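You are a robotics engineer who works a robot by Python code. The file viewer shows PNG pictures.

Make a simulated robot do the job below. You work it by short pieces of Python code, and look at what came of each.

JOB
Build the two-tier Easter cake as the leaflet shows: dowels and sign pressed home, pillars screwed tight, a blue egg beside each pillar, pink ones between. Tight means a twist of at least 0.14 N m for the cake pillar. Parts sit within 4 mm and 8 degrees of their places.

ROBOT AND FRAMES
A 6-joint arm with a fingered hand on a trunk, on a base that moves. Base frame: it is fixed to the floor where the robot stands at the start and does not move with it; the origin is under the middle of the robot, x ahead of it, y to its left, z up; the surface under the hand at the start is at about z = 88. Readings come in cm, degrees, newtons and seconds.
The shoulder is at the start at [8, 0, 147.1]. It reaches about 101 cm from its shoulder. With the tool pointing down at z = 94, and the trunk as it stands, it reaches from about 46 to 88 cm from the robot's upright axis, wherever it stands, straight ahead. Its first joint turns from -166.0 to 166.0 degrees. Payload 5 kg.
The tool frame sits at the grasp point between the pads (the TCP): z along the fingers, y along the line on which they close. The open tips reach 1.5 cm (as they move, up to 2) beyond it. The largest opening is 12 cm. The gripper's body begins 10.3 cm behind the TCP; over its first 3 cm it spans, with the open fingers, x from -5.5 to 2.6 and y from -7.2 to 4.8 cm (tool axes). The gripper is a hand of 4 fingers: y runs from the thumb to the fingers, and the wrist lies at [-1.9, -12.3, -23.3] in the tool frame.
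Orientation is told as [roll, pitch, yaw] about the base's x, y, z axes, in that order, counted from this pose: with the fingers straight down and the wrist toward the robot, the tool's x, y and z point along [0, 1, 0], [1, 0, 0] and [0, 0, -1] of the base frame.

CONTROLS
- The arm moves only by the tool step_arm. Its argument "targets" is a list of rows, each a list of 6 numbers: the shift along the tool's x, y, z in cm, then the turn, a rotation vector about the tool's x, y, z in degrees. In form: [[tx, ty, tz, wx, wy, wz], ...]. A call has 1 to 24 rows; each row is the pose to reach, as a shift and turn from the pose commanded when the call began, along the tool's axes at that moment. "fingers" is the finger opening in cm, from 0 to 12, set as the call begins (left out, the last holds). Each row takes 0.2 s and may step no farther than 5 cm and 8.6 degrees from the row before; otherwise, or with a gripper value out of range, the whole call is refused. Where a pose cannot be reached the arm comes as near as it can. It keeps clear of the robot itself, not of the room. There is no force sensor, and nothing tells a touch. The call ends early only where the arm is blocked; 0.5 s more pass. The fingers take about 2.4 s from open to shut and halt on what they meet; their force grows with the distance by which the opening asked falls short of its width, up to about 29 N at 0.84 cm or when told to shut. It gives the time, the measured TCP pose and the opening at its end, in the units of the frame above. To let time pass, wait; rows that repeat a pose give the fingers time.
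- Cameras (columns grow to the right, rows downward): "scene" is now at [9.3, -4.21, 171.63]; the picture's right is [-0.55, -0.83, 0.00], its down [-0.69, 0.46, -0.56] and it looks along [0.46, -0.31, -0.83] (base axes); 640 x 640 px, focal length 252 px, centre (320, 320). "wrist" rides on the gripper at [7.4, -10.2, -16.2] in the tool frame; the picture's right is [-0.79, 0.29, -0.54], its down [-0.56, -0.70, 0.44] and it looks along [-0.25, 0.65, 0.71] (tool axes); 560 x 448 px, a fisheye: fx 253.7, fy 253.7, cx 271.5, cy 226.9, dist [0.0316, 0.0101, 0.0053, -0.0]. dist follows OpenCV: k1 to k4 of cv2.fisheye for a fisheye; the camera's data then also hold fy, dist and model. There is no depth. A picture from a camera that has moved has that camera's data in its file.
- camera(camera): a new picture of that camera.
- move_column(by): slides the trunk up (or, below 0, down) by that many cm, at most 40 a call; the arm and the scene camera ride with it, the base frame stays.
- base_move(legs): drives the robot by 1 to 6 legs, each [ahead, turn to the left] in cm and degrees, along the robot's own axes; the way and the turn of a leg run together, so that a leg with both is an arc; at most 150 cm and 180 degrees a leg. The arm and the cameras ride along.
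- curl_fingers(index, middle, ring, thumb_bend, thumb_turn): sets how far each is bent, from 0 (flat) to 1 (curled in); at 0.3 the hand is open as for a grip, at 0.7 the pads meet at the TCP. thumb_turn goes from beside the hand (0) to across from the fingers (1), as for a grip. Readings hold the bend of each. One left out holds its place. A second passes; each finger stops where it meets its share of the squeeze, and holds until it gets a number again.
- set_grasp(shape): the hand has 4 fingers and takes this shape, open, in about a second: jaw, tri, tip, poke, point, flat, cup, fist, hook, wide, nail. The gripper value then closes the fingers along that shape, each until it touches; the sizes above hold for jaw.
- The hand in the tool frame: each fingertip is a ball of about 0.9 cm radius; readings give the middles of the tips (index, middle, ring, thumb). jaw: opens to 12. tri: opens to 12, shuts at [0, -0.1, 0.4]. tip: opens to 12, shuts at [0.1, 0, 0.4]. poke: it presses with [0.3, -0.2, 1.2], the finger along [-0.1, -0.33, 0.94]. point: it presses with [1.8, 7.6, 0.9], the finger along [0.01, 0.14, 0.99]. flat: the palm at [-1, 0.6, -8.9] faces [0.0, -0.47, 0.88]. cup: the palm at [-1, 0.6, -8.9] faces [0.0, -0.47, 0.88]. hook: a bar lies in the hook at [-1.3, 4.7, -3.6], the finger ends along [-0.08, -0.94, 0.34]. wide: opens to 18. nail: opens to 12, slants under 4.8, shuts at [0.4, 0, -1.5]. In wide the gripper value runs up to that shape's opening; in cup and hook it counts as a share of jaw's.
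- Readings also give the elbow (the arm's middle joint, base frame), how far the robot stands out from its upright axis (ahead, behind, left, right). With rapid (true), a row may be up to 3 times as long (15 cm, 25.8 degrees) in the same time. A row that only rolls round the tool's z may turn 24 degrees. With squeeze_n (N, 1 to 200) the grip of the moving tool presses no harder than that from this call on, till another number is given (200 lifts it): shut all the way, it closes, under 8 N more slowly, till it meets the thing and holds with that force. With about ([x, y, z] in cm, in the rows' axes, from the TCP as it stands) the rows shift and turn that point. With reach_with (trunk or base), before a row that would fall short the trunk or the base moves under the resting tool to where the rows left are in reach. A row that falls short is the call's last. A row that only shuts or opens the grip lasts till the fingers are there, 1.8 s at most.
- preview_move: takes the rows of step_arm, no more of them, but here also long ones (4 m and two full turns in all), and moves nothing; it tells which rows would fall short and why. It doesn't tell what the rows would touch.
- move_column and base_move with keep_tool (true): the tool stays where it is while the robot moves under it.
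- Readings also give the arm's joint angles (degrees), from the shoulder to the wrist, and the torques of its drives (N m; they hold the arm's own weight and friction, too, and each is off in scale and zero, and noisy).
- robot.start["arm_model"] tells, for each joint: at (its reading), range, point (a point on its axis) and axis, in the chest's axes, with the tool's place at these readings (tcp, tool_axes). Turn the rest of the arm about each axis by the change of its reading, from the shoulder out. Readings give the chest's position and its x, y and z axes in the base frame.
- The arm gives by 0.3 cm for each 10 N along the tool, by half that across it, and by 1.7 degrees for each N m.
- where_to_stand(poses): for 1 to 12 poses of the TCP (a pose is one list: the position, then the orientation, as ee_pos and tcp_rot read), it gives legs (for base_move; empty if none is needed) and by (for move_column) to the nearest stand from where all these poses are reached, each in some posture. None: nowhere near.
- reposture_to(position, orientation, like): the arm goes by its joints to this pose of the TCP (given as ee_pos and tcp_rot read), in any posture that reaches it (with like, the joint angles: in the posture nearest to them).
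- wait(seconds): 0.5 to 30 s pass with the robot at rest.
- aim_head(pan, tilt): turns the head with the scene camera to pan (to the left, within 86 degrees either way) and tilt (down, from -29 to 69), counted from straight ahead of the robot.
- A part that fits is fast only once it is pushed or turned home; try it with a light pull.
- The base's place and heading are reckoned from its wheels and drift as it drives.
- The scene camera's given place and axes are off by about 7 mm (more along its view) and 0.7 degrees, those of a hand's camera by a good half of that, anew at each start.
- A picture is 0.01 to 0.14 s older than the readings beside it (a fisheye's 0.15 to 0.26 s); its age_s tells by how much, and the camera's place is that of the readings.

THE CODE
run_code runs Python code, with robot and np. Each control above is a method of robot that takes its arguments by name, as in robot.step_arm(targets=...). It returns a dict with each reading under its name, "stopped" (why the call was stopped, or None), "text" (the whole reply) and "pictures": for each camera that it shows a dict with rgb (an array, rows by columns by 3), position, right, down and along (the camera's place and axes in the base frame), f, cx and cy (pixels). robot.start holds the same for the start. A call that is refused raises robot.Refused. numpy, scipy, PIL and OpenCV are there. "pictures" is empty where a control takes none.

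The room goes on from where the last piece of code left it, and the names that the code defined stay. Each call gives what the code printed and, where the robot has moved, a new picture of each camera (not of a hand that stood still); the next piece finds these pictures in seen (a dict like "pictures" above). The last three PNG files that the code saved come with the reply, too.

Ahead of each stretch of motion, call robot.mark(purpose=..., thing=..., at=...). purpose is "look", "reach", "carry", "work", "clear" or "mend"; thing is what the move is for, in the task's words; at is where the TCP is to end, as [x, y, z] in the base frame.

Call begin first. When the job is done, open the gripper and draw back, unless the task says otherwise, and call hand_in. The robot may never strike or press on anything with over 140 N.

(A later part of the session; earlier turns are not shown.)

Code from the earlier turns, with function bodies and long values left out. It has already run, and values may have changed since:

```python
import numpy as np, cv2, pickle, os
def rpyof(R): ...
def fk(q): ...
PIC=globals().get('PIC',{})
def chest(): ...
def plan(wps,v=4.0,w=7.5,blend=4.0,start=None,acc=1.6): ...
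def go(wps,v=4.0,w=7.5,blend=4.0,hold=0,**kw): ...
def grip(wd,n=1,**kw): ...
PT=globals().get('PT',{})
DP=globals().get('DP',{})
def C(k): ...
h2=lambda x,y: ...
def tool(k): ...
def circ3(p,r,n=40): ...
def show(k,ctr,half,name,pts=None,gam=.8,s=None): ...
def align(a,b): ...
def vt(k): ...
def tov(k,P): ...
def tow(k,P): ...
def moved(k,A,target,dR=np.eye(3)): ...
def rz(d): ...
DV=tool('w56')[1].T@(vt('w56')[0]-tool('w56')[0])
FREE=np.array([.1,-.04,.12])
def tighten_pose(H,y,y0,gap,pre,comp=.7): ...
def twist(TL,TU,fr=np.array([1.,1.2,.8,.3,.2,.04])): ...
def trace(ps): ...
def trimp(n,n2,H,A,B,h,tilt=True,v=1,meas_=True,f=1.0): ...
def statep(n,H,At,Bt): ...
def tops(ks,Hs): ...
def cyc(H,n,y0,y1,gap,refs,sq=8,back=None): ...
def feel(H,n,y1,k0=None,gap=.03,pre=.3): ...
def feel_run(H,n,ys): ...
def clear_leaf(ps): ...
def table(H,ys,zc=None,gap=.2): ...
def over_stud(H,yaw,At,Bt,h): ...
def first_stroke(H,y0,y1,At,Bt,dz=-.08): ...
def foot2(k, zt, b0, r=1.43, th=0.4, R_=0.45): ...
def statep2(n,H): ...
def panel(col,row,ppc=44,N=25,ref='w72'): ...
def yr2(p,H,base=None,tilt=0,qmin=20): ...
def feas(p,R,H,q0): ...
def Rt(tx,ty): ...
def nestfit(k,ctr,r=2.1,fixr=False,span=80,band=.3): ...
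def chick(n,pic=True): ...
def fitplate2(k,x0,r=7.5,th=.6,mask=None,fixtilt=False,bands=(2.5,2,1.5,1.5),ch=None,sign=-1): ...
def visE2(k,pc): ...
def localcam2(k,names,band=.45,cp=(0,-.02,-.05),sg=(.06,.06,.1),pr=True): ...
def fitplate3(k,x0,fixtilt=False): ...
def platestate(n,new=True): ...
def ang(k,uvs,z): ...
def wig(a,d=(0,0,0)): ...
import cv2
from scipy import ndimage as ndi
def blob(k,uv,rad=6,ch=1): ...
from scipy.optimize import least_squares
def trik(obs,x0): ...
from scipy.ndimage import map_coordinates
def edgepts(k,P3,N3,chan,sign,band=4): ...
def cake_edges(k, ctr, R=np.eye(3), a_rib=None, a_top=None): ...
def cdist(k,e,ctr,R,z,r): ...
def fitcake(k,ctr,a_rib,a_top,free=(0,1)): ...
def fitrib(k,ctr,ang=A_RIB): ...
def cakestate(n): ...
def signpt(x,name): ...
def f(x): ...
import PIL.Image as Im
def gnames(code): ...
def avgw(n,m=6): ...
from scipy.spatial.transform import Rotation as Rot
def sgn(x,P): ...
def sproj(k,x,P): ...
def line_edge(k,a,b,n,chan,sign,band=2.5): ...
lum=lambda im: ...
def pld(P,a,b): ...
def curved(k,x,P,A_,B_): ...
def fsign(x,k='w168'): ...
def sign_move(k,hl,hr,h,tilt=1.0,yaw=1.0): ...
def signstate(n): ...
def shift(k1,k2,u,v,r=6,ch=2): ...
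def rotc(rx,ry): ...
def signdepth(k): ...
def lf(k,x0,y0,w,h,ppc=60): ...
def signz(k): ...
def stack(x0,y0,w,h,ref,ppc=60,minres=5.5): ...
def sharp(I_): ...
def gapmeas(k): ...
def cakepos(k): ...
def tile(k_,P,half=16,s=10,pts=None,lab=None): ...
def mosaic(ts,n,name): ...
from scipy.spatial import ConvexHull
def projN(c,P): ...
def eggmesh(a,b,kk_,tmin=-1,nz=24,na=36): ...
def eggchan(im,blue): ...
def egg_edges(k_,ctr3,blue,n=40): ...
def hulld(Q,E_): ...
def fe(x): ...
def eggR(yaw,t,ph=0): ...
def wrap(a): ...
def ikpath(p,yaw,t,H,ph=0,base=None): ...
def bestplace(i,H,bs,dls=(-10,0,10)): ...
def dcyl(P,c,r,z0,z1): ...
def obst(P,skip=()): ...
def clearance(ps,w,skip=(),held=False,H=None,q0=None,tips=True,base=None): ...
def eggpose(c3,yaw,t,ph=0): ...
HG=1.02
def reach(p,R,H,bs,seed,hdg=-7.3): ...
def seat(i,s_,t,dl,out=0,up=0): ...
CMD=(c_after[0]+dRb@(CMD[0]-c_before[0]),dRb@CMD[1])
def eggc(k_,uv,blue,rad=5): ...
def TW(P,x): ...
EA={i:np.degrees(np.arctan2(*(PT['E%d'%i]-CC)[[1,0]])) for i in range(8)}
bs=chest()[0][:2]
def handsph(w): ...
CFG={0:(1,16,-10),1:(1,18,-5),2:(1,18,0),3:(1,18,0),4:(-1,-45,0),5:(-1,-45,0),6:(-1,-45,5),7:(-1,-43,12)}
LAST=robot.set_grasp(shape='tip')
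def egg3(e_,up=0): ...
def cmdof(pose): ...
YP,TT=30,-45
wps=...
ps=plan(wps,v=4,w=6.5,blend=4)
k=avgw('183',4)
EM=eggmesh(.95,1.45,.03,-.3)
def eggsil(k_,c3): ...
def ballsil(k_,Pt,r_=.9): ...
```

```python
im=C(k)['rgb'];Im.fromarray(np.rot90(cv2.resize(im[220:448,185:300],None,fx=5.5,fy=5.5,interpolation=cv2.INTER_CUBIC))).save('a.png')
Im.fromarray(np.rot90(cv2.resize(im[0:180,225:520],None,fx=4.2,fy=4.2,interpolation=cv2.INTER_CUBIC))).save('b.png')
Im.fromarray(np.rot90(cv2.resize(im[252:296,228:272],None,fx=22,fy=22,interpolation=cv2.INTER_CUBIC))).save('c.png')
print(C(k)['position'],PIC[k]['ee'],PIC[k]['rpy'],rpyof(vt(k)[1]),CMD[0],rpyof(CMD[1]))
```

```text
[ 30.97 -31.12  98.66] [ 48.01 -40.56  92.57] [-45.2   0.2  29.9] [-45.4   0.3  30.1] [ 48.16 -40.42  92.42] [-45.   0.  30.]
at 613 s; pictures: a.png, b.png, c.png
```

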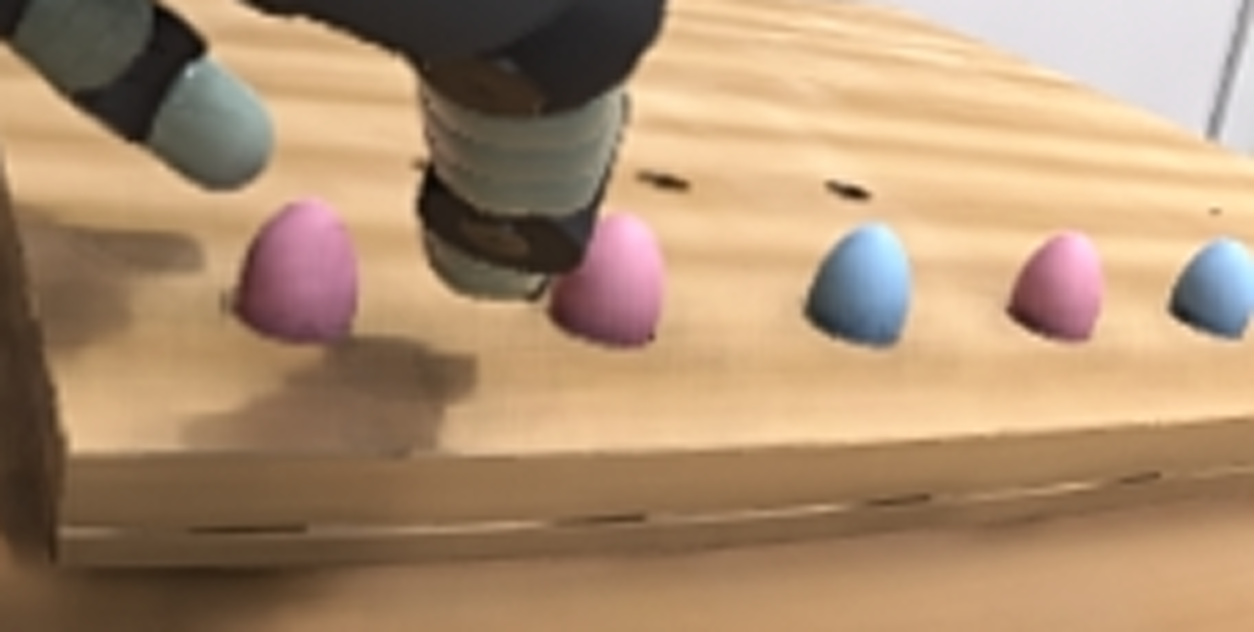

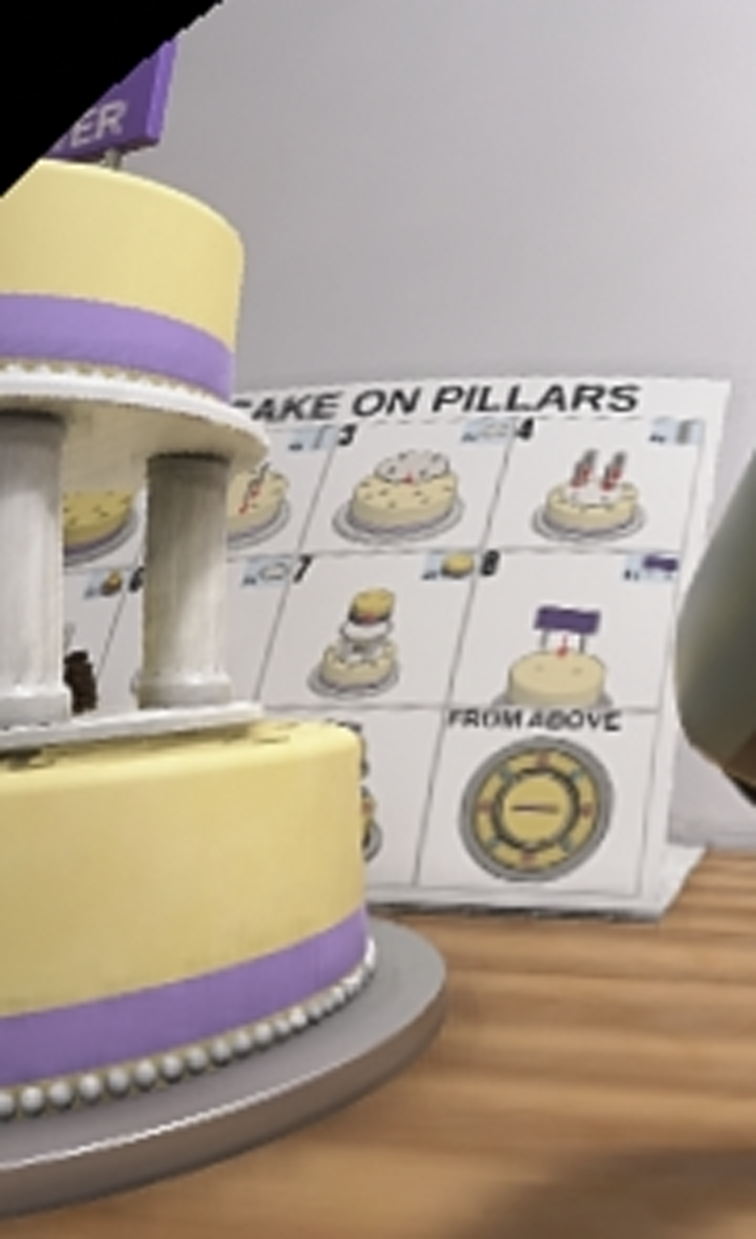

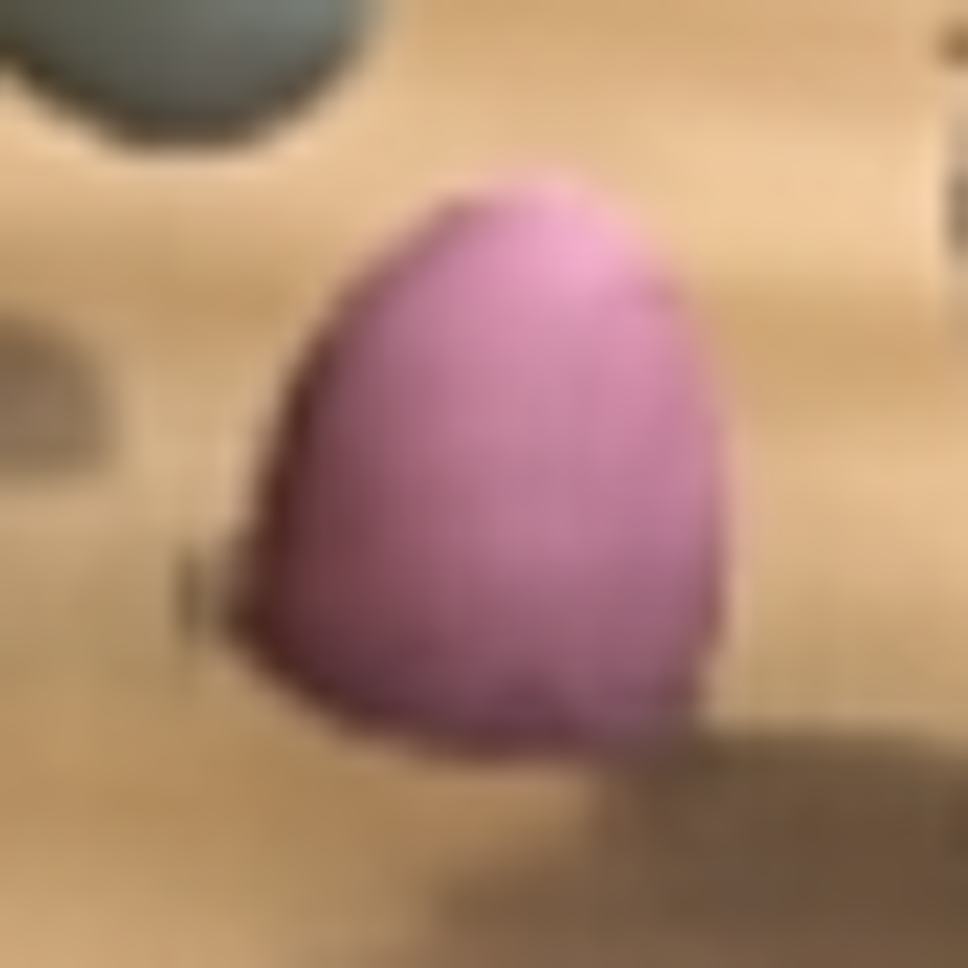

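```python
def ovoid(a,b,kk_,zmin=None,nz=22,na=32):
    t=np.sin(np.linspace(-np.pi/2 if zmin is None else np.arcsin(max(zmin/b,-1)),np.pi/2,nz));r=a*np.sqrt(np.clip(1-t*t,0,1))*(1-kk_*t);th=np.linspace(0,2*np.pi,na,endpoint=False)
    return np.c_[np.outer(r,np.cos(th)).ravel(),np.outer(r,np.sin(th)).ravel(),np.repeat(t*b,na)]
def hullpts(Q,step=1.3):
    H_=Q[ConvexHull(Q).vertices];H_=np.r_[H_,H_[:1]];d_=np.r_[0,np.cumsum(np.linalg.norm(np.diff(H_,axis=0),axis=1))];s_=np.arange(0,d_[-1],step)
    f_=lambda s__:np.c_[np.interp(s__%d_[-1],d_,H_[:,0]),np.interp(s__%d_[-1],d_,H_[:,1])];P=f_(s_);T_=f_(s_+1)-f_(s_-1);T_/=np.linalg.norm(T_,axis=1)[:,None];N_=np.c_[T_[:,1],-T_[:,0]]
    N_*=np.sign(((P-P.mean(0))*N_).sum(1))[:,None];return P,N_
def isegg(col,blue):
    return (col[2]>col[0]*1.25 and col[2]>col[1]*1.05) if blue else (col[0]>col[1]*1.22 and col[2]>col[1]*.98)
def egg_edges2(k_,Q,blue,band=3.,excl=None,step=1.3):
    im=C(k_)['rgb'].astype(float);P,N_=hullpts(Q,step);out=[];s_=np.arange(-band-2.5,band+2.51,.25)
    for p,n in zip(P,N_):
        xy=p+s_[:,None]*n
        if xy[:,1].max()>446 or xy.min()<1 or xy[:,0].max()>558:continue
        v=np.array([map_coordinates(im[...,j],[xy[:,1],xy[:,0]],order=1) for j in range(3)]).T;lv=np.log(v+10)
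        ch=(lv[:,2]-lv[:,0]) if blue else (lv[:,0]+lv[:,2]-2*lv[:,1]);ch=ndi.gaussian_filter1d(ch,2);g=-np.gradient(ch);g[:9]=0;g[-9:]=0;j=g.argmax()
        if g[j]<.008 or not isegg(v[max(j-12,0)],blue):continue
        Y=v@[.3,.59,.11];gy=np.abs(np.gradient(ndi.gaussian_filter1d(Y,1)));lo,hi=max(j-6,1),min(j+7,len(Y)-1);jy=lo+gy[lo:hi].argmax()
        jj=jy if gy[jy]>5 else j
        q=p+s_[jj]*n
        if excl is None or not excl(q): out.append(q)
    return np.array(out).reshape(-1,2)
def camoff(c,x):
    c=dict(c);R_=Rot.from_rotvec(np.radians(x[3:6])).as_matrix();c['position']=c['position']+x[:3]
    for n_ in('right','down','along'): c[n_]=R_@c[n_]
    return c
k='w183';x=np.r_[0,0,-.3,0,0,0,.95,1.4,.1,90.0,np.zeros(10)]
for it in range(3):
    Mo=ovoid(*x[6:9],89.53-x[9]);EE=[egg_edges2(k,projN(camoff(C(k),x),Mo+np.r_[PT['e%d'%i][:2]+x[10+2*i:12+2*i],x[9]]),i in(2,4),band=2.5,excl=lambda q:(i==1 and q[0]>245 and q[1]<329)) for i in range(5)]
    def fe(x):
        Mo=ovoid(*x[6:9],89.53-x[9]);c=camoff(C(k),x)
        r=[hulld(projN(c,Mo+np.r_[PT['e%d'%i][:2]+x[10+2*i:12+2*i],x[9]]),EE[i])/.5 for i in range(5)]
        return np.concatenate(r+[x[:3]/.25,x[3:6]/.25,x[10:]/.04,[(x[9]-x[7]-88.6)/.3]])
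    s=least_squares(fe,x,loss='soft_l1');x=s.x
print(x[:10],x[10:],np.median(abs(s.fun)),np.sqrt(np.diag(np.linalg.inv(s.jac.T@s.jac)))[:10])
Mo=ovoid(*x[6:9],nz=200);j=np.hypot(Mo[:,0],Mo[:,1]).argmax();print('widest',np.hypot(*Mo[j,:2]),Mo[j,2]+x[9],'top',x[9]+x[7],'bottom',x[9]-x[7])
XE=x.copy();Mo=ovoid(*x[6:9],89.53-x[9])
mosaic([tile(k,np.r_[PT['e%d'%i][:2],90.6],half=17,s=12,pts=[hullpts(projN(camoff(C(k),x),Mo+np.r_[PT['e%d'%i][:2]+x[10+2*i:12+2*i],x[9]]))[0],EE[i]]) for i in range(5)],3,'a.png')
```

```text
[-0.02 -0.14 -0.28  0.01  0.07 -0.05  0.92  1.48  0.06 89.96] [-0.01  0.01  0.02 -0.01 -0.    0.01 -0.   -0.    0.   -0.  ] 0.10256925312899057 [0.12 0.07 0.1  0.11 0.25 0.19 0.01 0.11 0.06 0.12]
widest 0.9189866201457102 89.8787389184014 top 91.44048390406346 bottom 88.48046407963326
at 613 s; pictures: a.png
```

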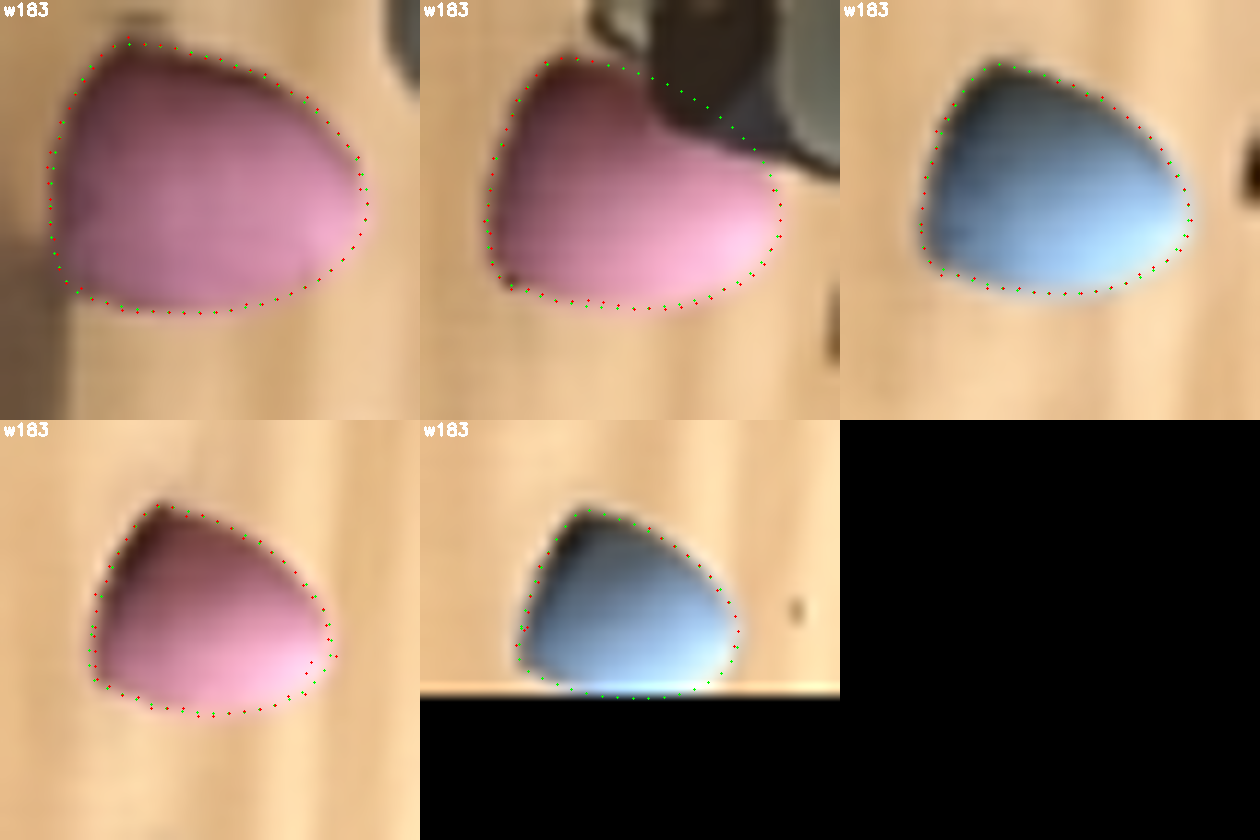

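```python
ESH=(0.92,1.48,0.06);EZ=89.96
MV=ovoid(*ESH,89.53-EZ);BLUE=('e2','e4','e5','e7')
def eggcam(k_,names,x0=None,sg=.25,excl=None,pr=True):
    DP.pop(k_,None);c=C(k_);x=np.zeros(6) if x0 is None else np.array(x0,float)
    for it,band in enumerate((4,2.5,2)):
        EE=[egg_edges2(k_,projN(camoff(c,x),MV+np.r_[PT[n_][:2],EZ]),n_ in BLUE,band=band,excl=excl) for n_ in names]
        f_=lambda x:np.concatenate([hulld(projN(camoff(c,x),MV+np.r_[PT[n_][:2],EZ]),E_)/.5 for n_,E_ in zip(names,EE) if len(E_)>3]+[x[:3]/sg,x[3:]/.15])
        s=least_squares(f_,x,loss='soft_l1');x=s.x
    DP[k_]=x.copy()
    if pr: print(k_,'dp',x,'n',[len(E_) for E_ in EE],'mad %.2f'%np.median(abs(s.fun)),'sd',np.sqrt(np.diag(np.linalg.inv(s.jac.T@s.jac)))[:3],np.abs(C(k_)['position']-camoff(c,x)['position']).max().round(3),np.abs(C(k_)['along']-camoff(c,x)['along']).max().round(4))
    return EE
HG=1.1;EV=np.array([.08,0,.46])
def pinchw(k_): return tow(k_,EV-DV)
def off_(k_,target):
    d_=pinchw(k_)-target;R_=vt(k_)[1];yh=R_[:,1]*[1,1,0];yh/=np.linalg.norm(yh);xh=np.array([-yh[1],yh[0],0])
    print('pinch-target',d_,'along pinch %.2f across %.2f'%(d_@yh,d_@xh),'tips',LAST['fingertips'][0],LAST['fingertips'][3]);return d_
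exT=lambda q:(q[0]>245 and 292<q[1]<329)
eggcam(k,['e0','e1','e2','e3','e4'],x0=XE[:6],excl=exT);d=off_(k,egg3('e0'))
robot.mark(purpose="reach",thing="pink egg",at=list((tool(k)[0]-d).round(1)))
go([(CMD[0]-d*[1,1,.4],CMD[1]),(CMD[0]-d+[0,0,.1],CMD[1])],v=.5,blend=.3,hold=2,fingers=2.5)
k=avgw('184',4);EE=eggcam(k,['e0','e1','e2','e3','e4'],x0=XE[:6],excl=exT);d=off_(k,egg3('e0'))
show(k,egg3('e0'),40,'a.png',gam=1,pts=EE+[ballsil(k,LAST['fingertips'][j]) for j in(0,3)])
```

```text
w183 dp [-0.06 -0.15 -0.27  0.04  0.02 -0.  ] n [61, 42, 44, 46, 20] mad 0.28 sd [0.06 0.02 0.05] 0.0 0.0
pinch-target [-0.13 -0.3   1.29] along pinch -0.26 across -0.20 tips [0.11, 2.42, 0.5] [-0.02, -2.46, 0.44]
t 613.9 pos [48.18, -40.09, 91.24] rot [-45.2, 0.2, 29.9] w 2.47 q [42.8, -13.2, 0.0, 100.4, 44.5, -48.3, -117.2] stop None
w184 dp [-0.12 -0.22 -0.19  0.06  0.01  0.15] n [53, 49, 44, 46, 6] mad 0.47 sd [0.07 0.03 0.05] 0.0 0.0
pinch-target [0.1  0.11 0.09] along pinch 0.14 across 0.04 tips [0.1, 2.25, 0.5] [0.01, -2.17, 0.32]
at 614 s; pictures: scene, wrist, a.png
```

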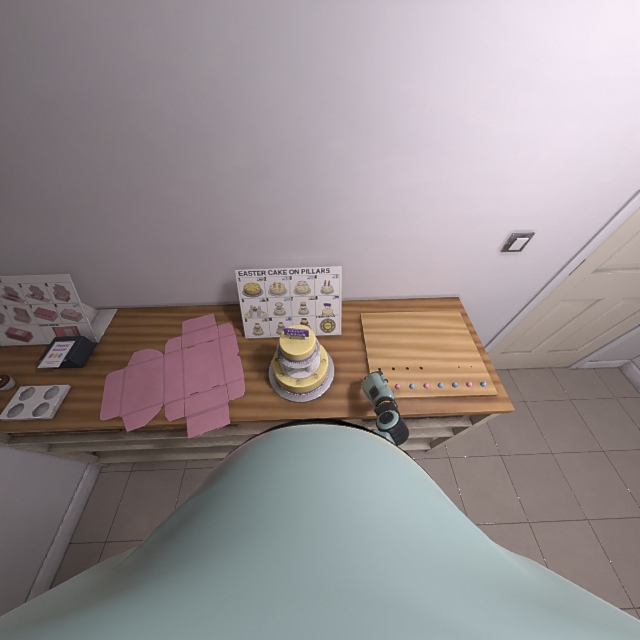

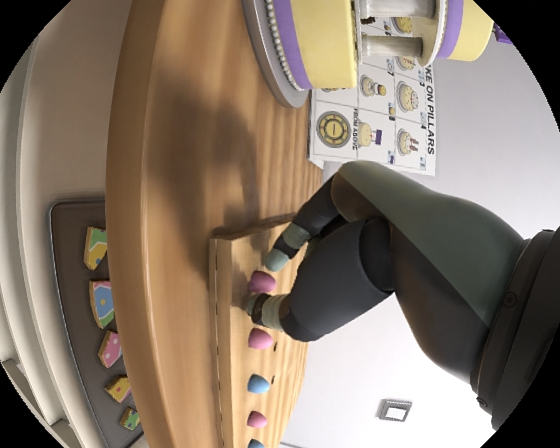

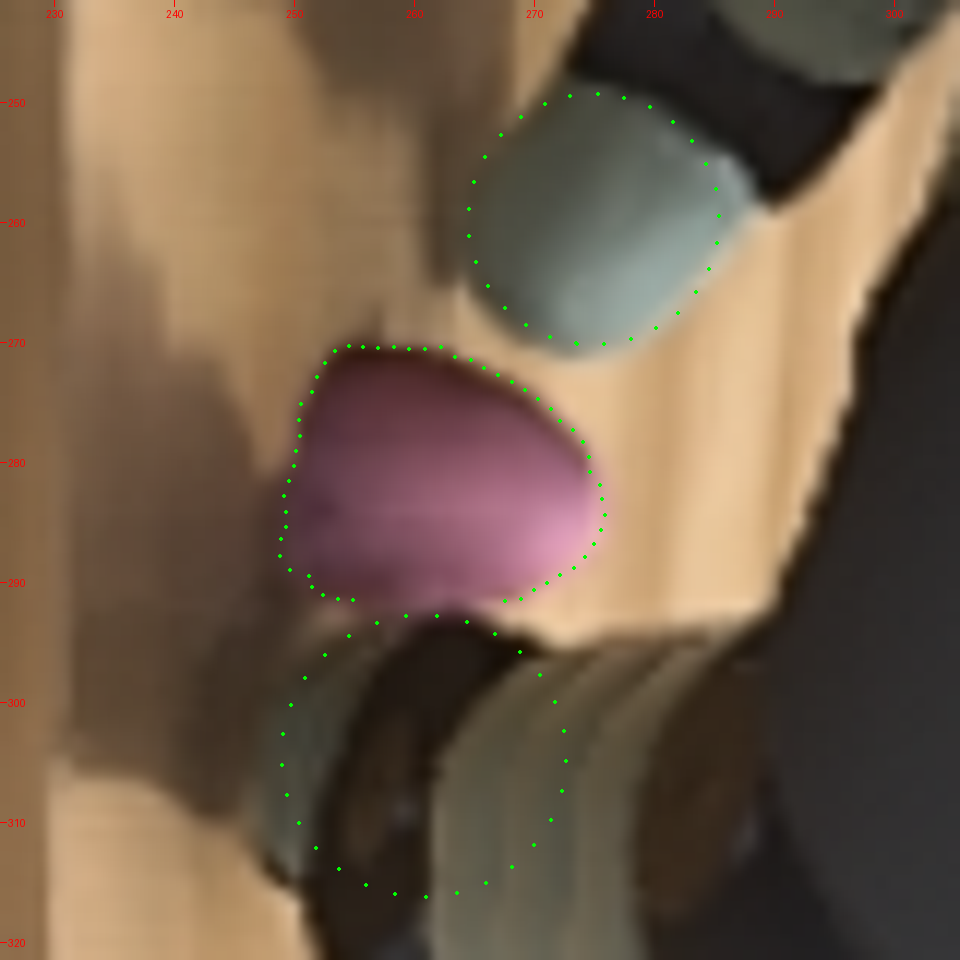

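```python
go([(CMD[0]-d*[.8,.8,1],CMD[1])],v=.2,hold=0)
grip(0,1,squeeze_n=5)
k=avgw('185',4);EE=eggcam(k,['e1','e2','e3'],x0=DP['w184'],excl=exT,sg=.25);d=off_(k,egg3('e0'));print(LAST['gripper_width'])
show(k,egg3('e0'),40,'a.png',gam=1,pts=[hullpts(projN(C(k),MV+np.r_[PT['e0'][:2],EZ]))[0]]+[ballsil(k,LAST['fingertips'][j]) for j in(0,3)])
```

```text
t 614.5 pos [48.06, -40.27, 91.17] rot [-45.3, 0.1, 29.9] w 2.64 q [43.2, -13.2, 0.0, 100.2, 45.0, -48.3, -117.9] stop None
t 615.2 pos [48.11, -40.24, 91.22] rot [-45.3, -0.1, 30.1] w 1.68 q [43.1, -13.2, 0.0, 100.2, 45.1, -48.4, -117.9] stop None
w185 dp [-0.04 -0.09 -0.17 -0.02  0.05 -0.03] n [47, 44, 47] mad 0.47 sd [0.08 0.04 0.06] 0.0 0.0
pinch-target [0.08 0.03 0.08] along pinch 0.09 across -0.01 tips [0.19, 1.9, 0.6] [-0.02, -1.79, 0.22]
1.68
at 616 s; pictures: scene, wrist, a.png
```

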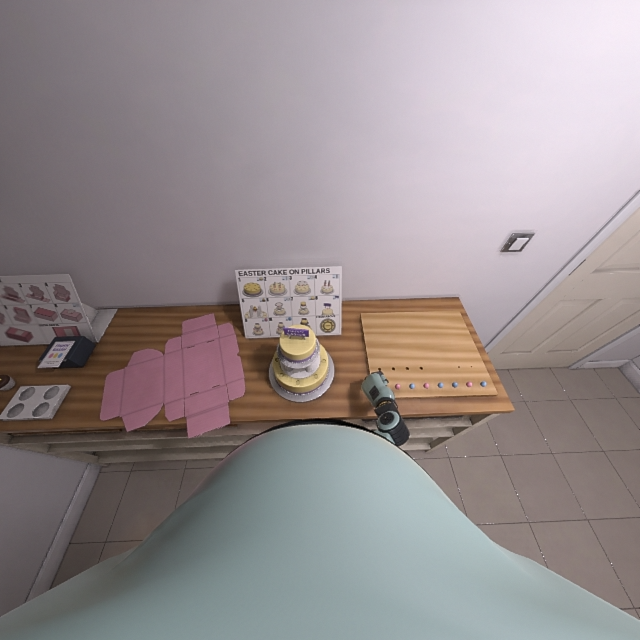

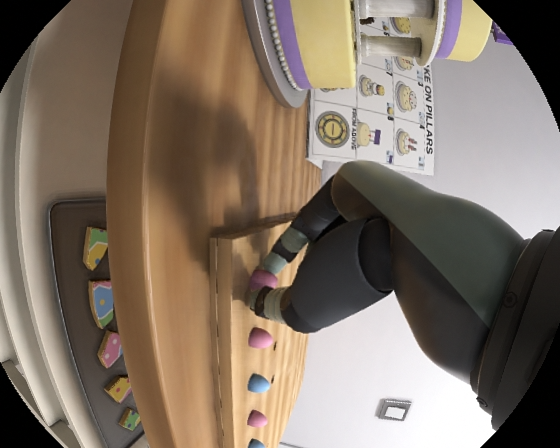

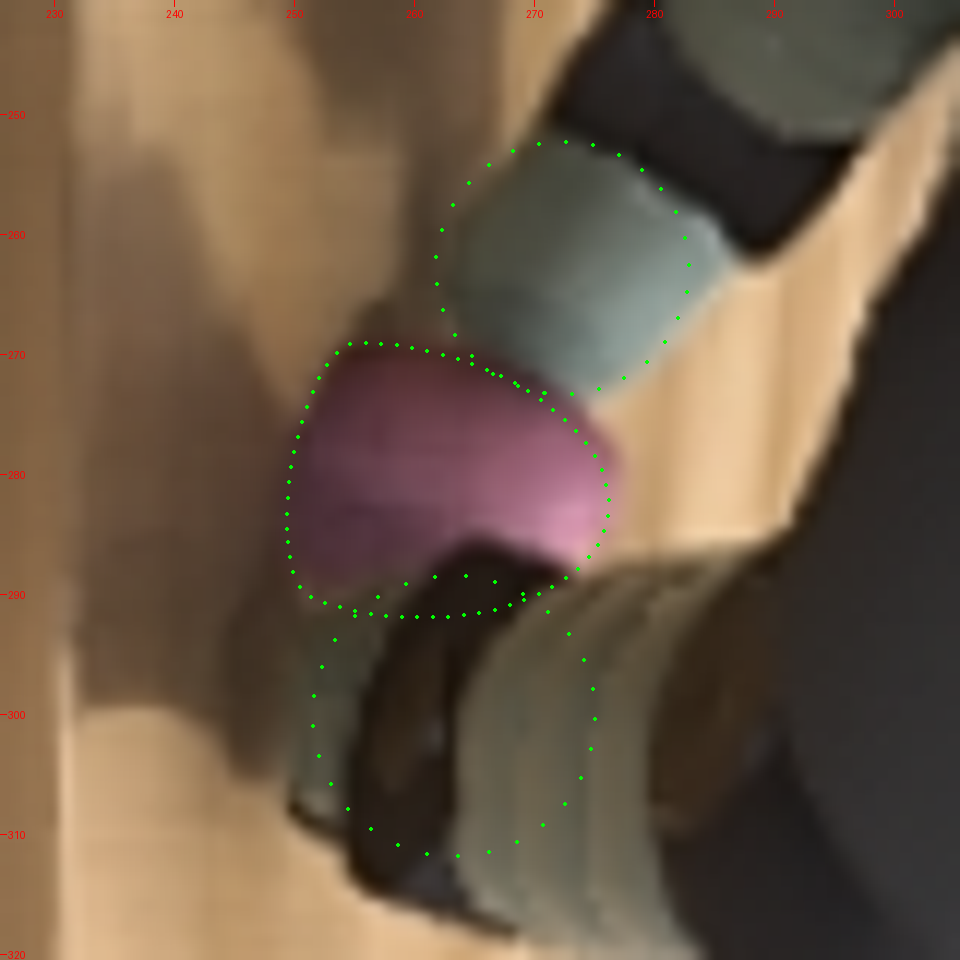

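```python
robot.mark(purpose="carry",thing="pink egg",at=list(seat(4,*CFG[4])[0].round(1)))
go([(CMD[0]+[0,0,2.2],CMD[1])],v=.8,hold=2)
k=avgw('186',5);EE=eggcam(k,['e1','e2','e3'],x0=DP['w185'],excl=exT,sg=.25);print(LAST['gripper_width'],LAST['fingertips'])
c3=pinchw(k)-[0,0,90.71-EZ]
show(k,c3-[0,0,.6],36,'a.png',gam=1,pts=[hullpts(projN(C(k),ovoid(*ESH)+c3))[0],projN(C(k),circ3(np.r_[PT['e0'][:2],89.53],1.0,40))])
```

```text
t 616.7 pos [48.11, -40.25, 93.28] rot [-45.2, -0.1, 30.1] w 1.46 q [43.1, -13.7, 0.0, 104.1, 43.0, -50.8, -114.7] stop None
w186 dp [-0.07 -0.08 -0.28 -0.04  0.04  0.05] n [49, 45, 46] mad 0.48 sd [0.08 0.04 0.07] 0.0 0.0
1.46 [[0.25, 1.54, 0.42], [-1.13, -0.4, -6.41], [-3.27, -0.72, -7.34], [0.0, -1.63, 0.31]]
at 617 s; pictures: scene, wrist, a.png
```

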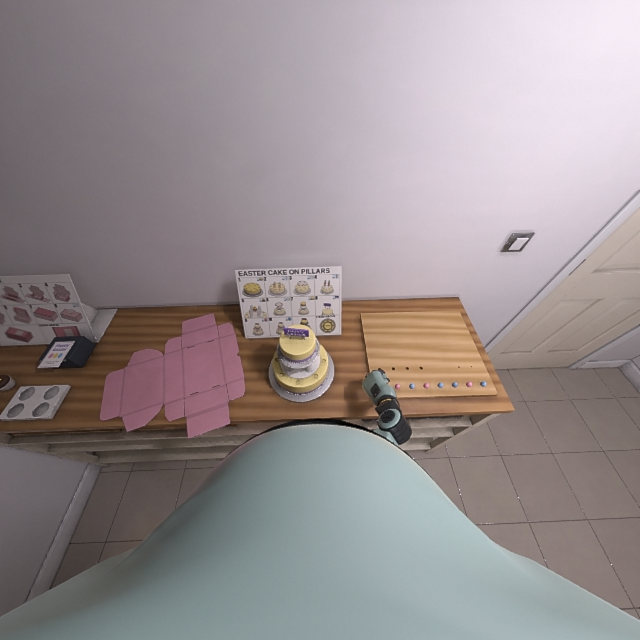

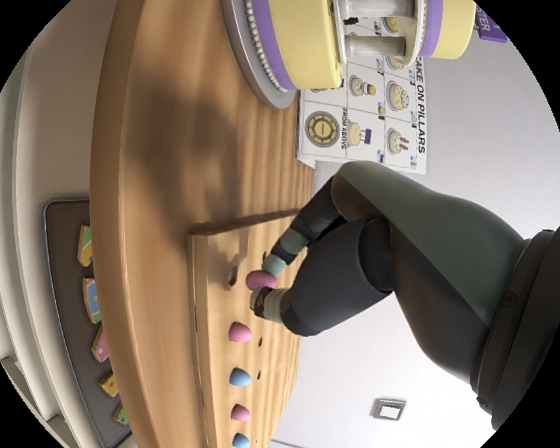

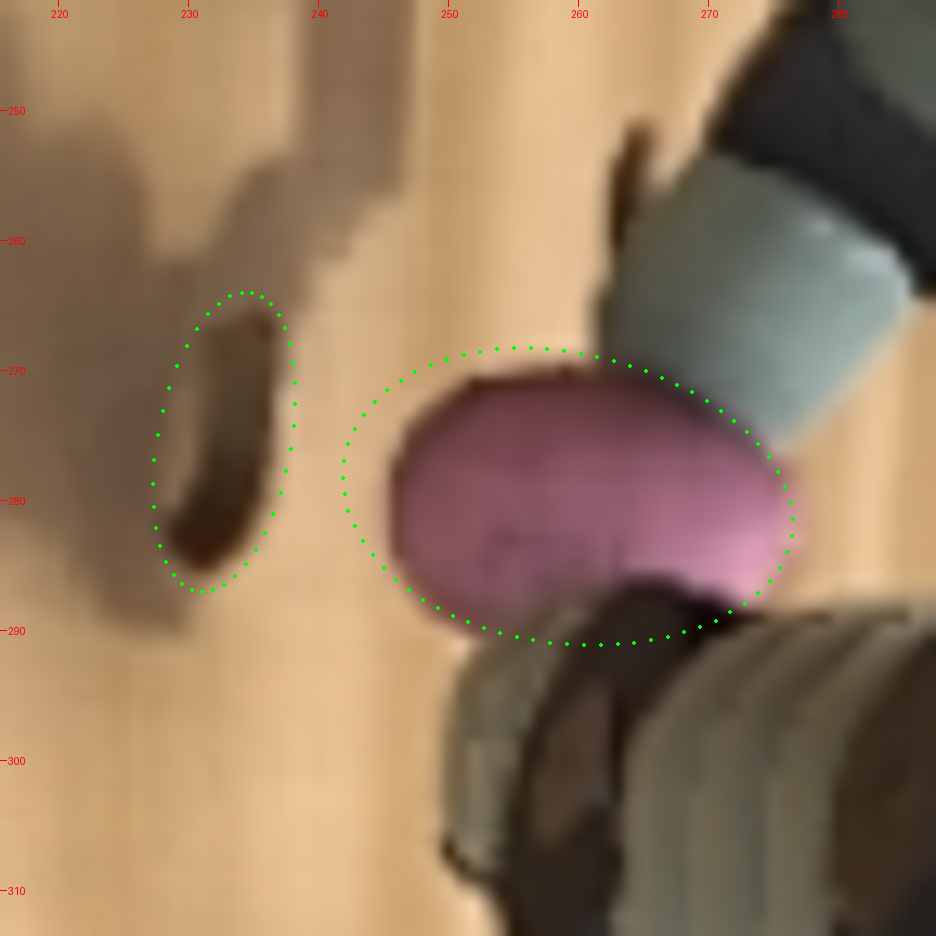

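```python
def ovoid2(a,bt,bb,zmin=None,nz=28,na=32):
    # origin at the widest ring
    t=np.sin(np.linspace(-np.pi/2 if zmin is None else np.arcsin(max(zmin/bb,-1)),np.pi/2,nz));r=a*np.sqrt(np.clip(1-t*t,0,1));z=np.where(t>0,t*bt,t*bb);th=np.linspace(0,2*np.pi,na,endpoint=False)
    return np.c_[np.outer(r,np.cos(th)).ravel(),np.outer(r,np.sin(th)).ravel(),np.repeat(z,na)]
def thumbmask(q): return q[0]>251.5 and q[0]<275 and q[1]>283.5
def held(k_,blue,sh=None,fitshape=False,pr=True,excl=thumbmask,x0=None):
    R_=vt(k_)[1];yh=R_[:,1]*[1,1,0];yh/=np.linalg.norm(yh);xh=np.array([-yh[1],yh[0],0]);B=np.c_[xh,yh,[0,0,1]];P0_=pinchw(k_)
    x=np.r_[0,0,-.8,0,0,sh or ES2] if x0 is None else np.r_[x0[:5],sh or ES2]
    def mesh(x):
        ax=B@np.array([np.tan(np.radians(x[3])),np.tan(np.radians(x[4])),1]);ax/=np.linalg.norm(ax)
        return P0_+B@x[:3]+ovoid2(*x[5:8])@align(np.array([0,0,1.]),ax).T,ax
    fr=list(range(8 if fitshape else 5))
    for band in(4,2.5,2):
        E_=egg_edges2(k_,projN(C(k_),mesh(x)[0]),blue,band=band,excl=excl,step=1.)
        def f_(y):
            xx=x.copy();xx[fr]=y;gx=xx[0]+.8*np.radians(xx[3]);gy=xx[1]+.8*np.radians(xx[4])
            return np.r_[hulld(projN(C(k_),mesh(xx)[0]),E_)/.45,gx/.08,gy/.08,(xx[2]+.8)/.25,xx[3]/4,xx[4]/6,(xx[5]-.92)/.015,(xx[6]-1.55)/.08]
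        s=least_squares(f_,x[fr],loss='soft_l1');x[fr]=s.x
    Mw,ax=mesh(x);ctr_=P0_+B@x[:3]
    if pr: print(k_,'egg in pinch: across %.2f along %.2f up %.2f | lean across %.1f along %.1f'%tuple(x[:5]),x[5:] if fitshape else '','n',len(E_),'mad %.2f'%np.median(abs(s.fun)),'sd',np.sqrt(np.diag(np.linalg.inv(s.jac.T@s.jac)))[:5])
    return dict(x=x,c=ctr_,ax=ax,E=E_,sil=hullpts(projN(C(k_),Mw))[0],cv=tov(k_,ctr_),av=vt(k_)[1].T@ax)
ES2=(.92,1.55,1.08)
h_=held(k,False,fitshape=True)
show(k,h_['c'],30,'a.png',gam=1,pts=[h_['E']]);show(k,h_['c'],30,'b.png',gam=1,pts=[h_['sil']])
```

```text
w186 egg in pinch: across -0.00 along -0.11 up -0.81 | lean across 1.0 along 8.0 [0.93 1.58 1.06] n 61 mad 0.47 sd [0.08 0.05 0.06 3.73 2.79]
at 617 s; pictures: a.png, b.png
```

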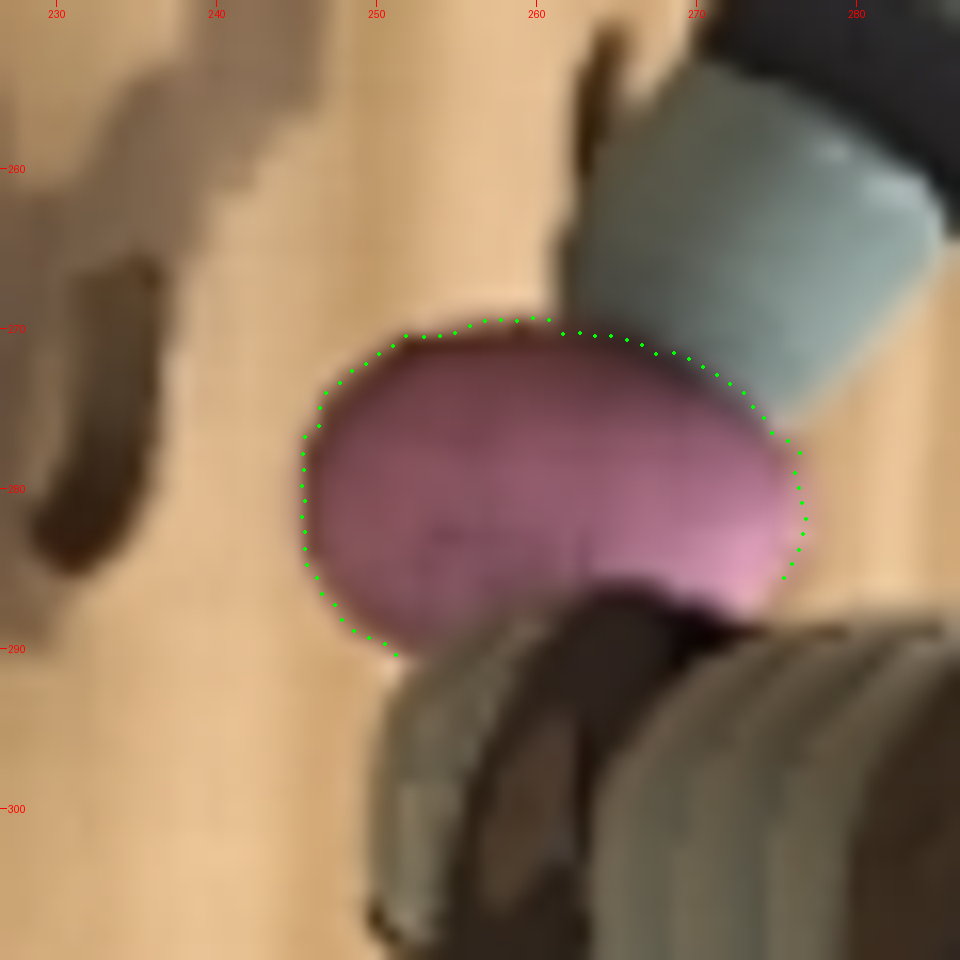

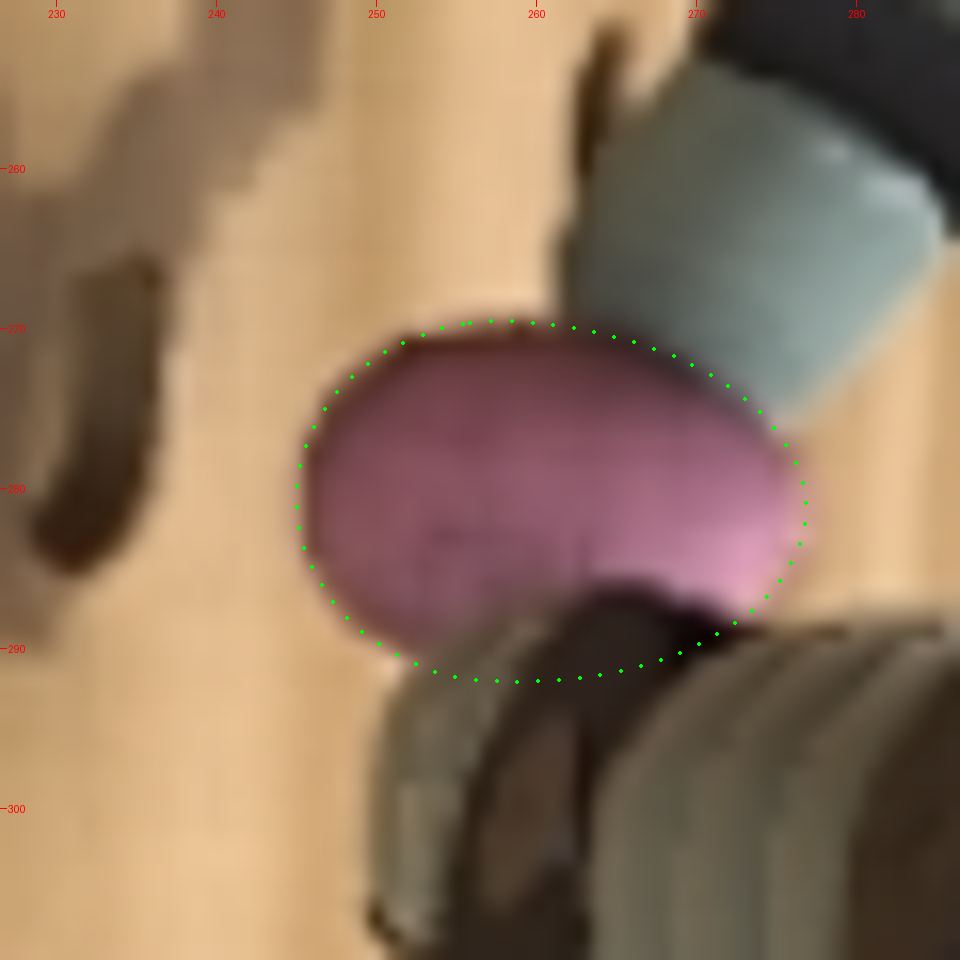

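```python
ES2=(.925,1.57,1.06);ZS=96.62+.36
def egg_target(k_,h_,i,out,up,dl=None,gain=1.0):
    cf=CFG[i];yaw=wrap(EA[i]+90*cf[0]-15)+15+(cf[2] if dl is None else dl)
    dR=Rot.from_rotvec(Rot.from_matrix(align(h_['ax'],np.array([0,0,1.]))).as_rotvec()*gain).as_matrix()
    y_=(dR@vt(k_)[1])[:,1];dR=rz(wrap(yaw-np.degrees(np.arctan2(y_[1],y_[0]))))@dR
    ro=np.array([np.cos(np.radians(EA[i])),np.sin(np.radians(EA[i])),0])
    return moved(k_,h_['c'],np.r_[PT['E%d'%i][:2],ZS+up]+ro*out,dR)
def slerp(Ra,Rb,f_): return Rot.from_rotvec(Rot.from_matrix(Rb@Ra.T).as_rotvec()*f_).as_matrix()@Ra
h_=held(k,False)
pe,Re=egg_target(k,h_,4,1.0,2.0,gain=.85);pa,_=egg_target(k,h_,4,4,3.2,gain=.85);print(pe,rpyof(Re),CMD[0]-tool(k)[0])
wps=[(CMD[0]+[-.5,4,6],slerp(CMD[1],Re,.2)),(pa+[-1.5,-8,.5],slerp(CMD[1],Re,.85)),(pa,Re),(pe,Re)]
ps=plan(wps,v=3.5,w=6,blend=3);print(len(ps));clearance(ps,1.6,skip=('e0',),held=True)
```

```text
w186 egg in pinch: across 0.01 along -0.12 up -0.81 | lean across 0.3 along 8.3  n 61 mad 0.54 sd [0.06 0.03 0.03 2.22 1.66]
[ 51.66  -9.21 100.45] [-44.69  -7.05  77.15] [0.2  0.07 0.28]
13
margin 22 step 7 [  14.  -22.    0.  119.   55.  -69. -121.] [('plate', (0.55, 12, 14)), ('base', (1.73, 12, 40)), ('stud', (1.86, 12, 40)), ('top', (2.01, 12, 14)), ('tray', (2.72, 0, 40)), ('pill', (3.23, 12, 14))]
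at 617 s; pictures: none, as the robot has not moved
```

```python
pe,Re=egg_target(k,h_,4,1.6,1.9,gain=.85)
wps=[(CMD[0]+[-.5,4,6],slerp(CMD[1],Re,.2)),(pa+[-1.5,-8,.5],slerp(CMD[1],Re,.85)),(pa,Re),(pe,Re)]
ps=plan(wps,v=3.5,w=6,blend=3);clearance(ps,1.6,skip=('e0',),held=True)
go(wps,v=3.5,w=6,blend=3,hold=2)
k=avgw('187',4);print(LAST['gripper_width'],LAST['fingertips'])
h2=held(k,False,x0=h_['x'])
show(k,PT['E4']+[2,0,2],75,'a.png',gam=1,pts=[h2['sil']]+[projN(C(k),circ3(PT['E%d'%i],.86,30)) for i in(2,3,4,5,6)])
```

```text
margin 22 step 7 [  14.  -23.    0.  120.   55.  -69. -122.] [('plate', (1.15, 12, 14)), ('base', (1.63, 12, 40)), ('stud', (2.27, 12, 40)), ('top', (2.6, 12, 14)), ('tray', (2.7, 0, 40)), ('pill', (3.81, 12, 14))]
!! clock: 618.2
ee_pos: [47.37, -30.99, 100.13]
tcp_rot: [-44.2, -2.3, 47.7]
gripper_width: 1.12
shape: tip
bend: [0.64, 0.99, 1.0, 0.66, 1.0]
fingertips: [[0.25, 1.54, 0.42], [-1.08, -0.26, -6.65], [-3.35, -0.6, -7.48], [0.0, -1.63, 0.31]]
joint angles: [43.6, -18.8, 0.0, 119.1, 49.7, -71.3, -120.0]
joint torques: [-0.11, 3.69, -2.21, 9.84, 1.65, 0.45, 0.0]
elbow: [7.36, -3.05, 115.57]
out of reach, approached as far as the arm can: row 5 (row 5: the arm would meet the robot's body; short by 1.4 cm and 2.0 degrees)
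joints allow a turn about the tool's z of: [0.0, -100.0]
trunk travel left (down, up): [-83.1, 0.9]
robot x, y, heading: [5.07, -9.03, -9.8]
stands out: [48.1, 29.6, 33.8, 33.8]
chest position: [5.03, -9.43, 155.19]
chest axes: [[0.9853, -0.1711, -0.0002], [0.1711, 0.9853, 0.0002], [0.0001, -0.0002, 1.0]]
head pan, tilt: [0.0, 52.0]
Traceback (most recent call last):
  File "code281", line 4, in <module>
    go(wps,v=3.5,w=6,blend=3,hold=2)
    ~~^^^^^^^^^^^^^^^^^^^^^^^^^^^^^^
RuntimeError: stopped
at 618 s; pictures: scene, wrist
```

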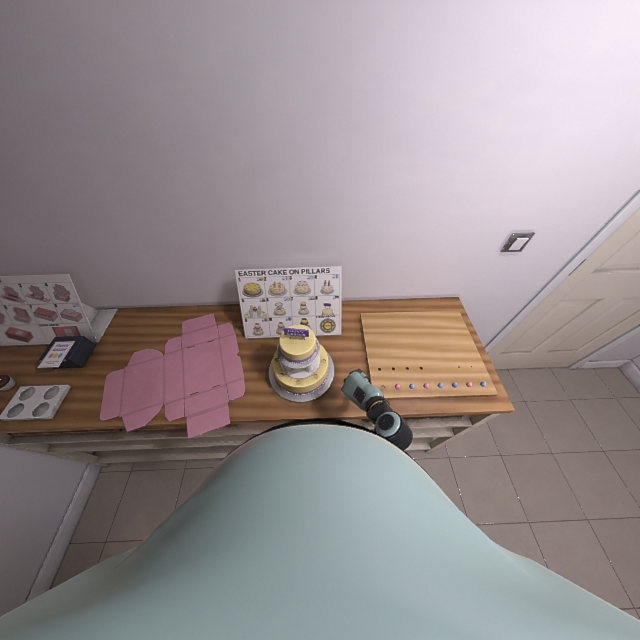

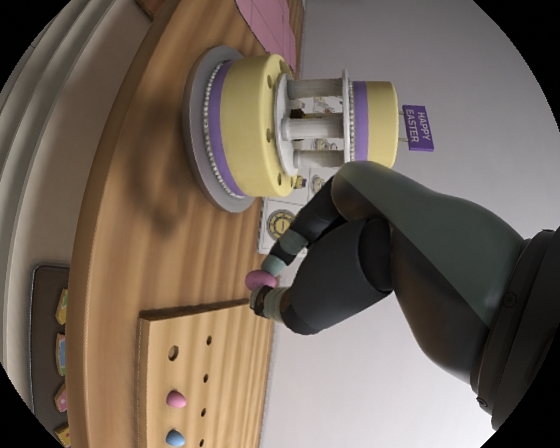

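```python
print(CMD[0],rpyof(CMD[1]),LAST['ee_pos'],LAST['tcp_rot'])
def elbowx(q,H=None):
    c0=chest();ch=(np.r_[c0[0][:2],c0[0][2] if H is None else H],c0[1]);return fk(np.array(q,float))[2][3]
print(elbowx(LAST['joint angles']))
for H in(155.2,150,145):
  for i,opts in((4,[(1,18,0),(1,16,10),(-1,-45,0),(-1,-45,12),(-1,-45,-12)]),(3,[(1,18,0),(1,15,-12),(1,15,-6),(-1,-43,-12)]),(5,[(-1,-45,0),(-1,-45,-8)]),(2,[(1,18,0)])):
    for cf in opts:
        yaw=wrap(EA[i]+90*cf[0]-15)+15+cf[2];p,R=seat(i,*cf);q=ikpath(p,yaw,cf[1],H)[1];o_=[]
        for a_,b_ in((0,0),(1.6,2)):
            m_,q2=reach(*seat(i,*cf,a_,b_),H,bs,q,hdg=-9.85);o_.append((int(m_),round(float(elbowx(q2)[0]),1)))
        print(H,'E%d'%i,cf,round(yaw),o_,q.round())
```

```text
[ 47.37 -30.99 100.13] [-44.2  -2.3  47.7] [47.37, -30.99, 100.13] [-44.2, -2.3, 47.7]
[  1.14   6.53 -39.77]
155.2 E4 (1, 18, 0) -103 [(3, 10.5), (0, 9.7)] [ -34.   -1.    0.  107.  -42. -111.  119.]
155.2 E4 (1, 16, 10) -93 [(8, 8.9), (5, 8.2)] [ -33.   -4.    0.  110.  -42. -106.  110.]
155.2 E4 (-1, -45, 0) 77 [(29, -2.7), (24, -4.2)] [   9.  -21.    0.  118.   47.  -65. -120.]
155.2 E4 (-1, -45, 12) 89 [(32, 0.7), (27, -0.7)] [  14.  -16.    0.  114.   52.  -79. -131.]
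155.2 E4 (-1, -45, -12) 65 [(27, -5.1), (22, -6.7)] [  -0.  -24.    0.  120.   35.  -50. -102.]
155.2 E3 (1, 18, 0) -58 [(26, 0.9), (22, -0.2)] [-10. -16.   0. 120. -24. -71.  65.]
155.2 E3 (1, 15, -12) -70 [(29, 3.8), (24, 2.7)] [-16. -12.   0. 118. -33. -83.  79.]
155.2 E3 (1, 15, -6) -64 [(28, 2.8), (23, 1.7)] [-14. -13.   0. 119. -29. -79.  72.]
155.2 E3 (-1, -43, -12) 110 [(8, 11.8), (5, 11.4)] [  25.    0.    0.   99.   55. -106. -147.]
155.2 E5 (-1, -45, 0) 32 [(34, 3.4), (31, 3.6)] [-38. -14.   0. 112. -38. -56. -11.]
155.2 E5 (-1, -45, -8) 24 [(37, 5.2), (34, 5.5)] [-41. -11.   0. 110. -44. -64.  -2.]
155.2 E2 (1, 18, 0) -13 [(39, 10.2), (37, 10.8)] [ 16.  -2.   0. 108.  23. -72.  -7.]
150 E4 (1, 18, 0) -103 [(-99, 10.7), (-99, 9.0)] [ -34.   -1.    0.  115.  -45. -115.  113.]
150 E4 (1, 16, 10) -93 [(2, 10.0), (-99, 9.1)] [ -33.   -2.    0.  117.  -44. -113.  103.]
150 E4 (-1, -45, 0) 77 [(21, -2.3), (16, -3.5)] [   9.  -20.    0.  126.   44.  -71. -113.]
150 E4 (-1, -45, 12) 89 [(24, 1.3), (20, 0.1)] [  14.  -15.    0.  122.   51.  -84. -124.]
150 E4 (-1, -45, -12) 65 [(18, -4.8), (14, -6.2)] [ -0. -24.   0. 128.  31. -58. -96.]
150 E3 (1, 18, 0) -58 [(19, 2.0), (15, 1.3)] [-10. -14.   0. 128. -23. -80.  61.]
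150 E3 (1, 15, -12) -70 [(22, 5.1), (17, 4.4)] [-16. -10.   0. 125. -32. -91.  74.]
150 E3 (1, 15, -6) -64 [(20, 4.1), (16, 3.4)] [-14. -11.   0. 126. -29. -87.  67.]
150 E3 (-1, -43, -12) 110 [(4, 12.4), (0, 12.3)] [  25.    1.    0.  107.   58. -111. -139.]
150 E5 (-1, -45, 0) 32 [(26, 3.9), (23, 4.3)] [-38. -13.   0. 120. -35. -63. -17.]
150 E5 (-1, -45, -8) 24 [(29, 5.7), (26, 6.2)] [-41. -10.   0. 118. -42. -70.  -9.]
150 E2 (1, 18, 0) -13 [(32, 11.3), (30, 12.3)] [ 16.  -1.   0. 115.  22. -80.  -4.]
145 E4 (1, 18, 0) -103 [(-99, 10.2), (-99, 8.8)] [ -34.   -2.    0.  122.  -47. -115.  107.]
145 E4 (1, 16, 10) -93 [(-99, 10.4), (-99, 8.9)] [ -33.   -2.    0.  124.  -46. -115.   97.]
145 E4 (-1, -45, 0) 77 [(13, -1.0), (9, -1.9)] [   9.  -18.    0.  133.   42.  -78. -107.]
145 E4 (-1, -45, 12) 89 [(17, 2.6), (13, 1.8)] [  14.  -13.    0.  129.   51.  -90. -117.]
145 E4 (-1, -45, -12) 65 [(11, -3.6), (6, -4.6)] [ -0. -22.   0. 136.  29. -66. -91.]
145 E3 (1, 18, 0) -58 [(12, 4.1), (8, 3.8)] [-10. -11.   0. 134. -22. -88.  57.]
145 E3 (1, 15, -12) -70 [(15, 7.2), (11, 6.9)] [-16.  -7.   0. 131. -33. -99.  69.]
145 E3 (1, 15, -6) -64 [(14, 6.2), (10, 5.9)] [-14.  -8.   0. 132. -29. -95.  63.]
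145 E3 (-1, -43, -12) 110 [(-99, 13.6), (-99, 12.5)] [  25.    3.    0.  114.   61. -115. -131.]
145 E5 (-1, -45, 0) 32 [(19, 5.0), (17, 5.7)] [-38. -11.   0. 127. -33. -71. -23.]
145 E5 (-1, -45, -8) 24 [(22, 6.8), (20, 7.5)] [-41.  -8.   0. 124. -40. -77. -15.]
145 E2 (1, 18, 0) -13 [(26, 13.2), (23, 14.4)] [ 16.   2.   0. 121.  22. -88.  -1.]
at 618 s; pictures: none, as the robot has not moved
```

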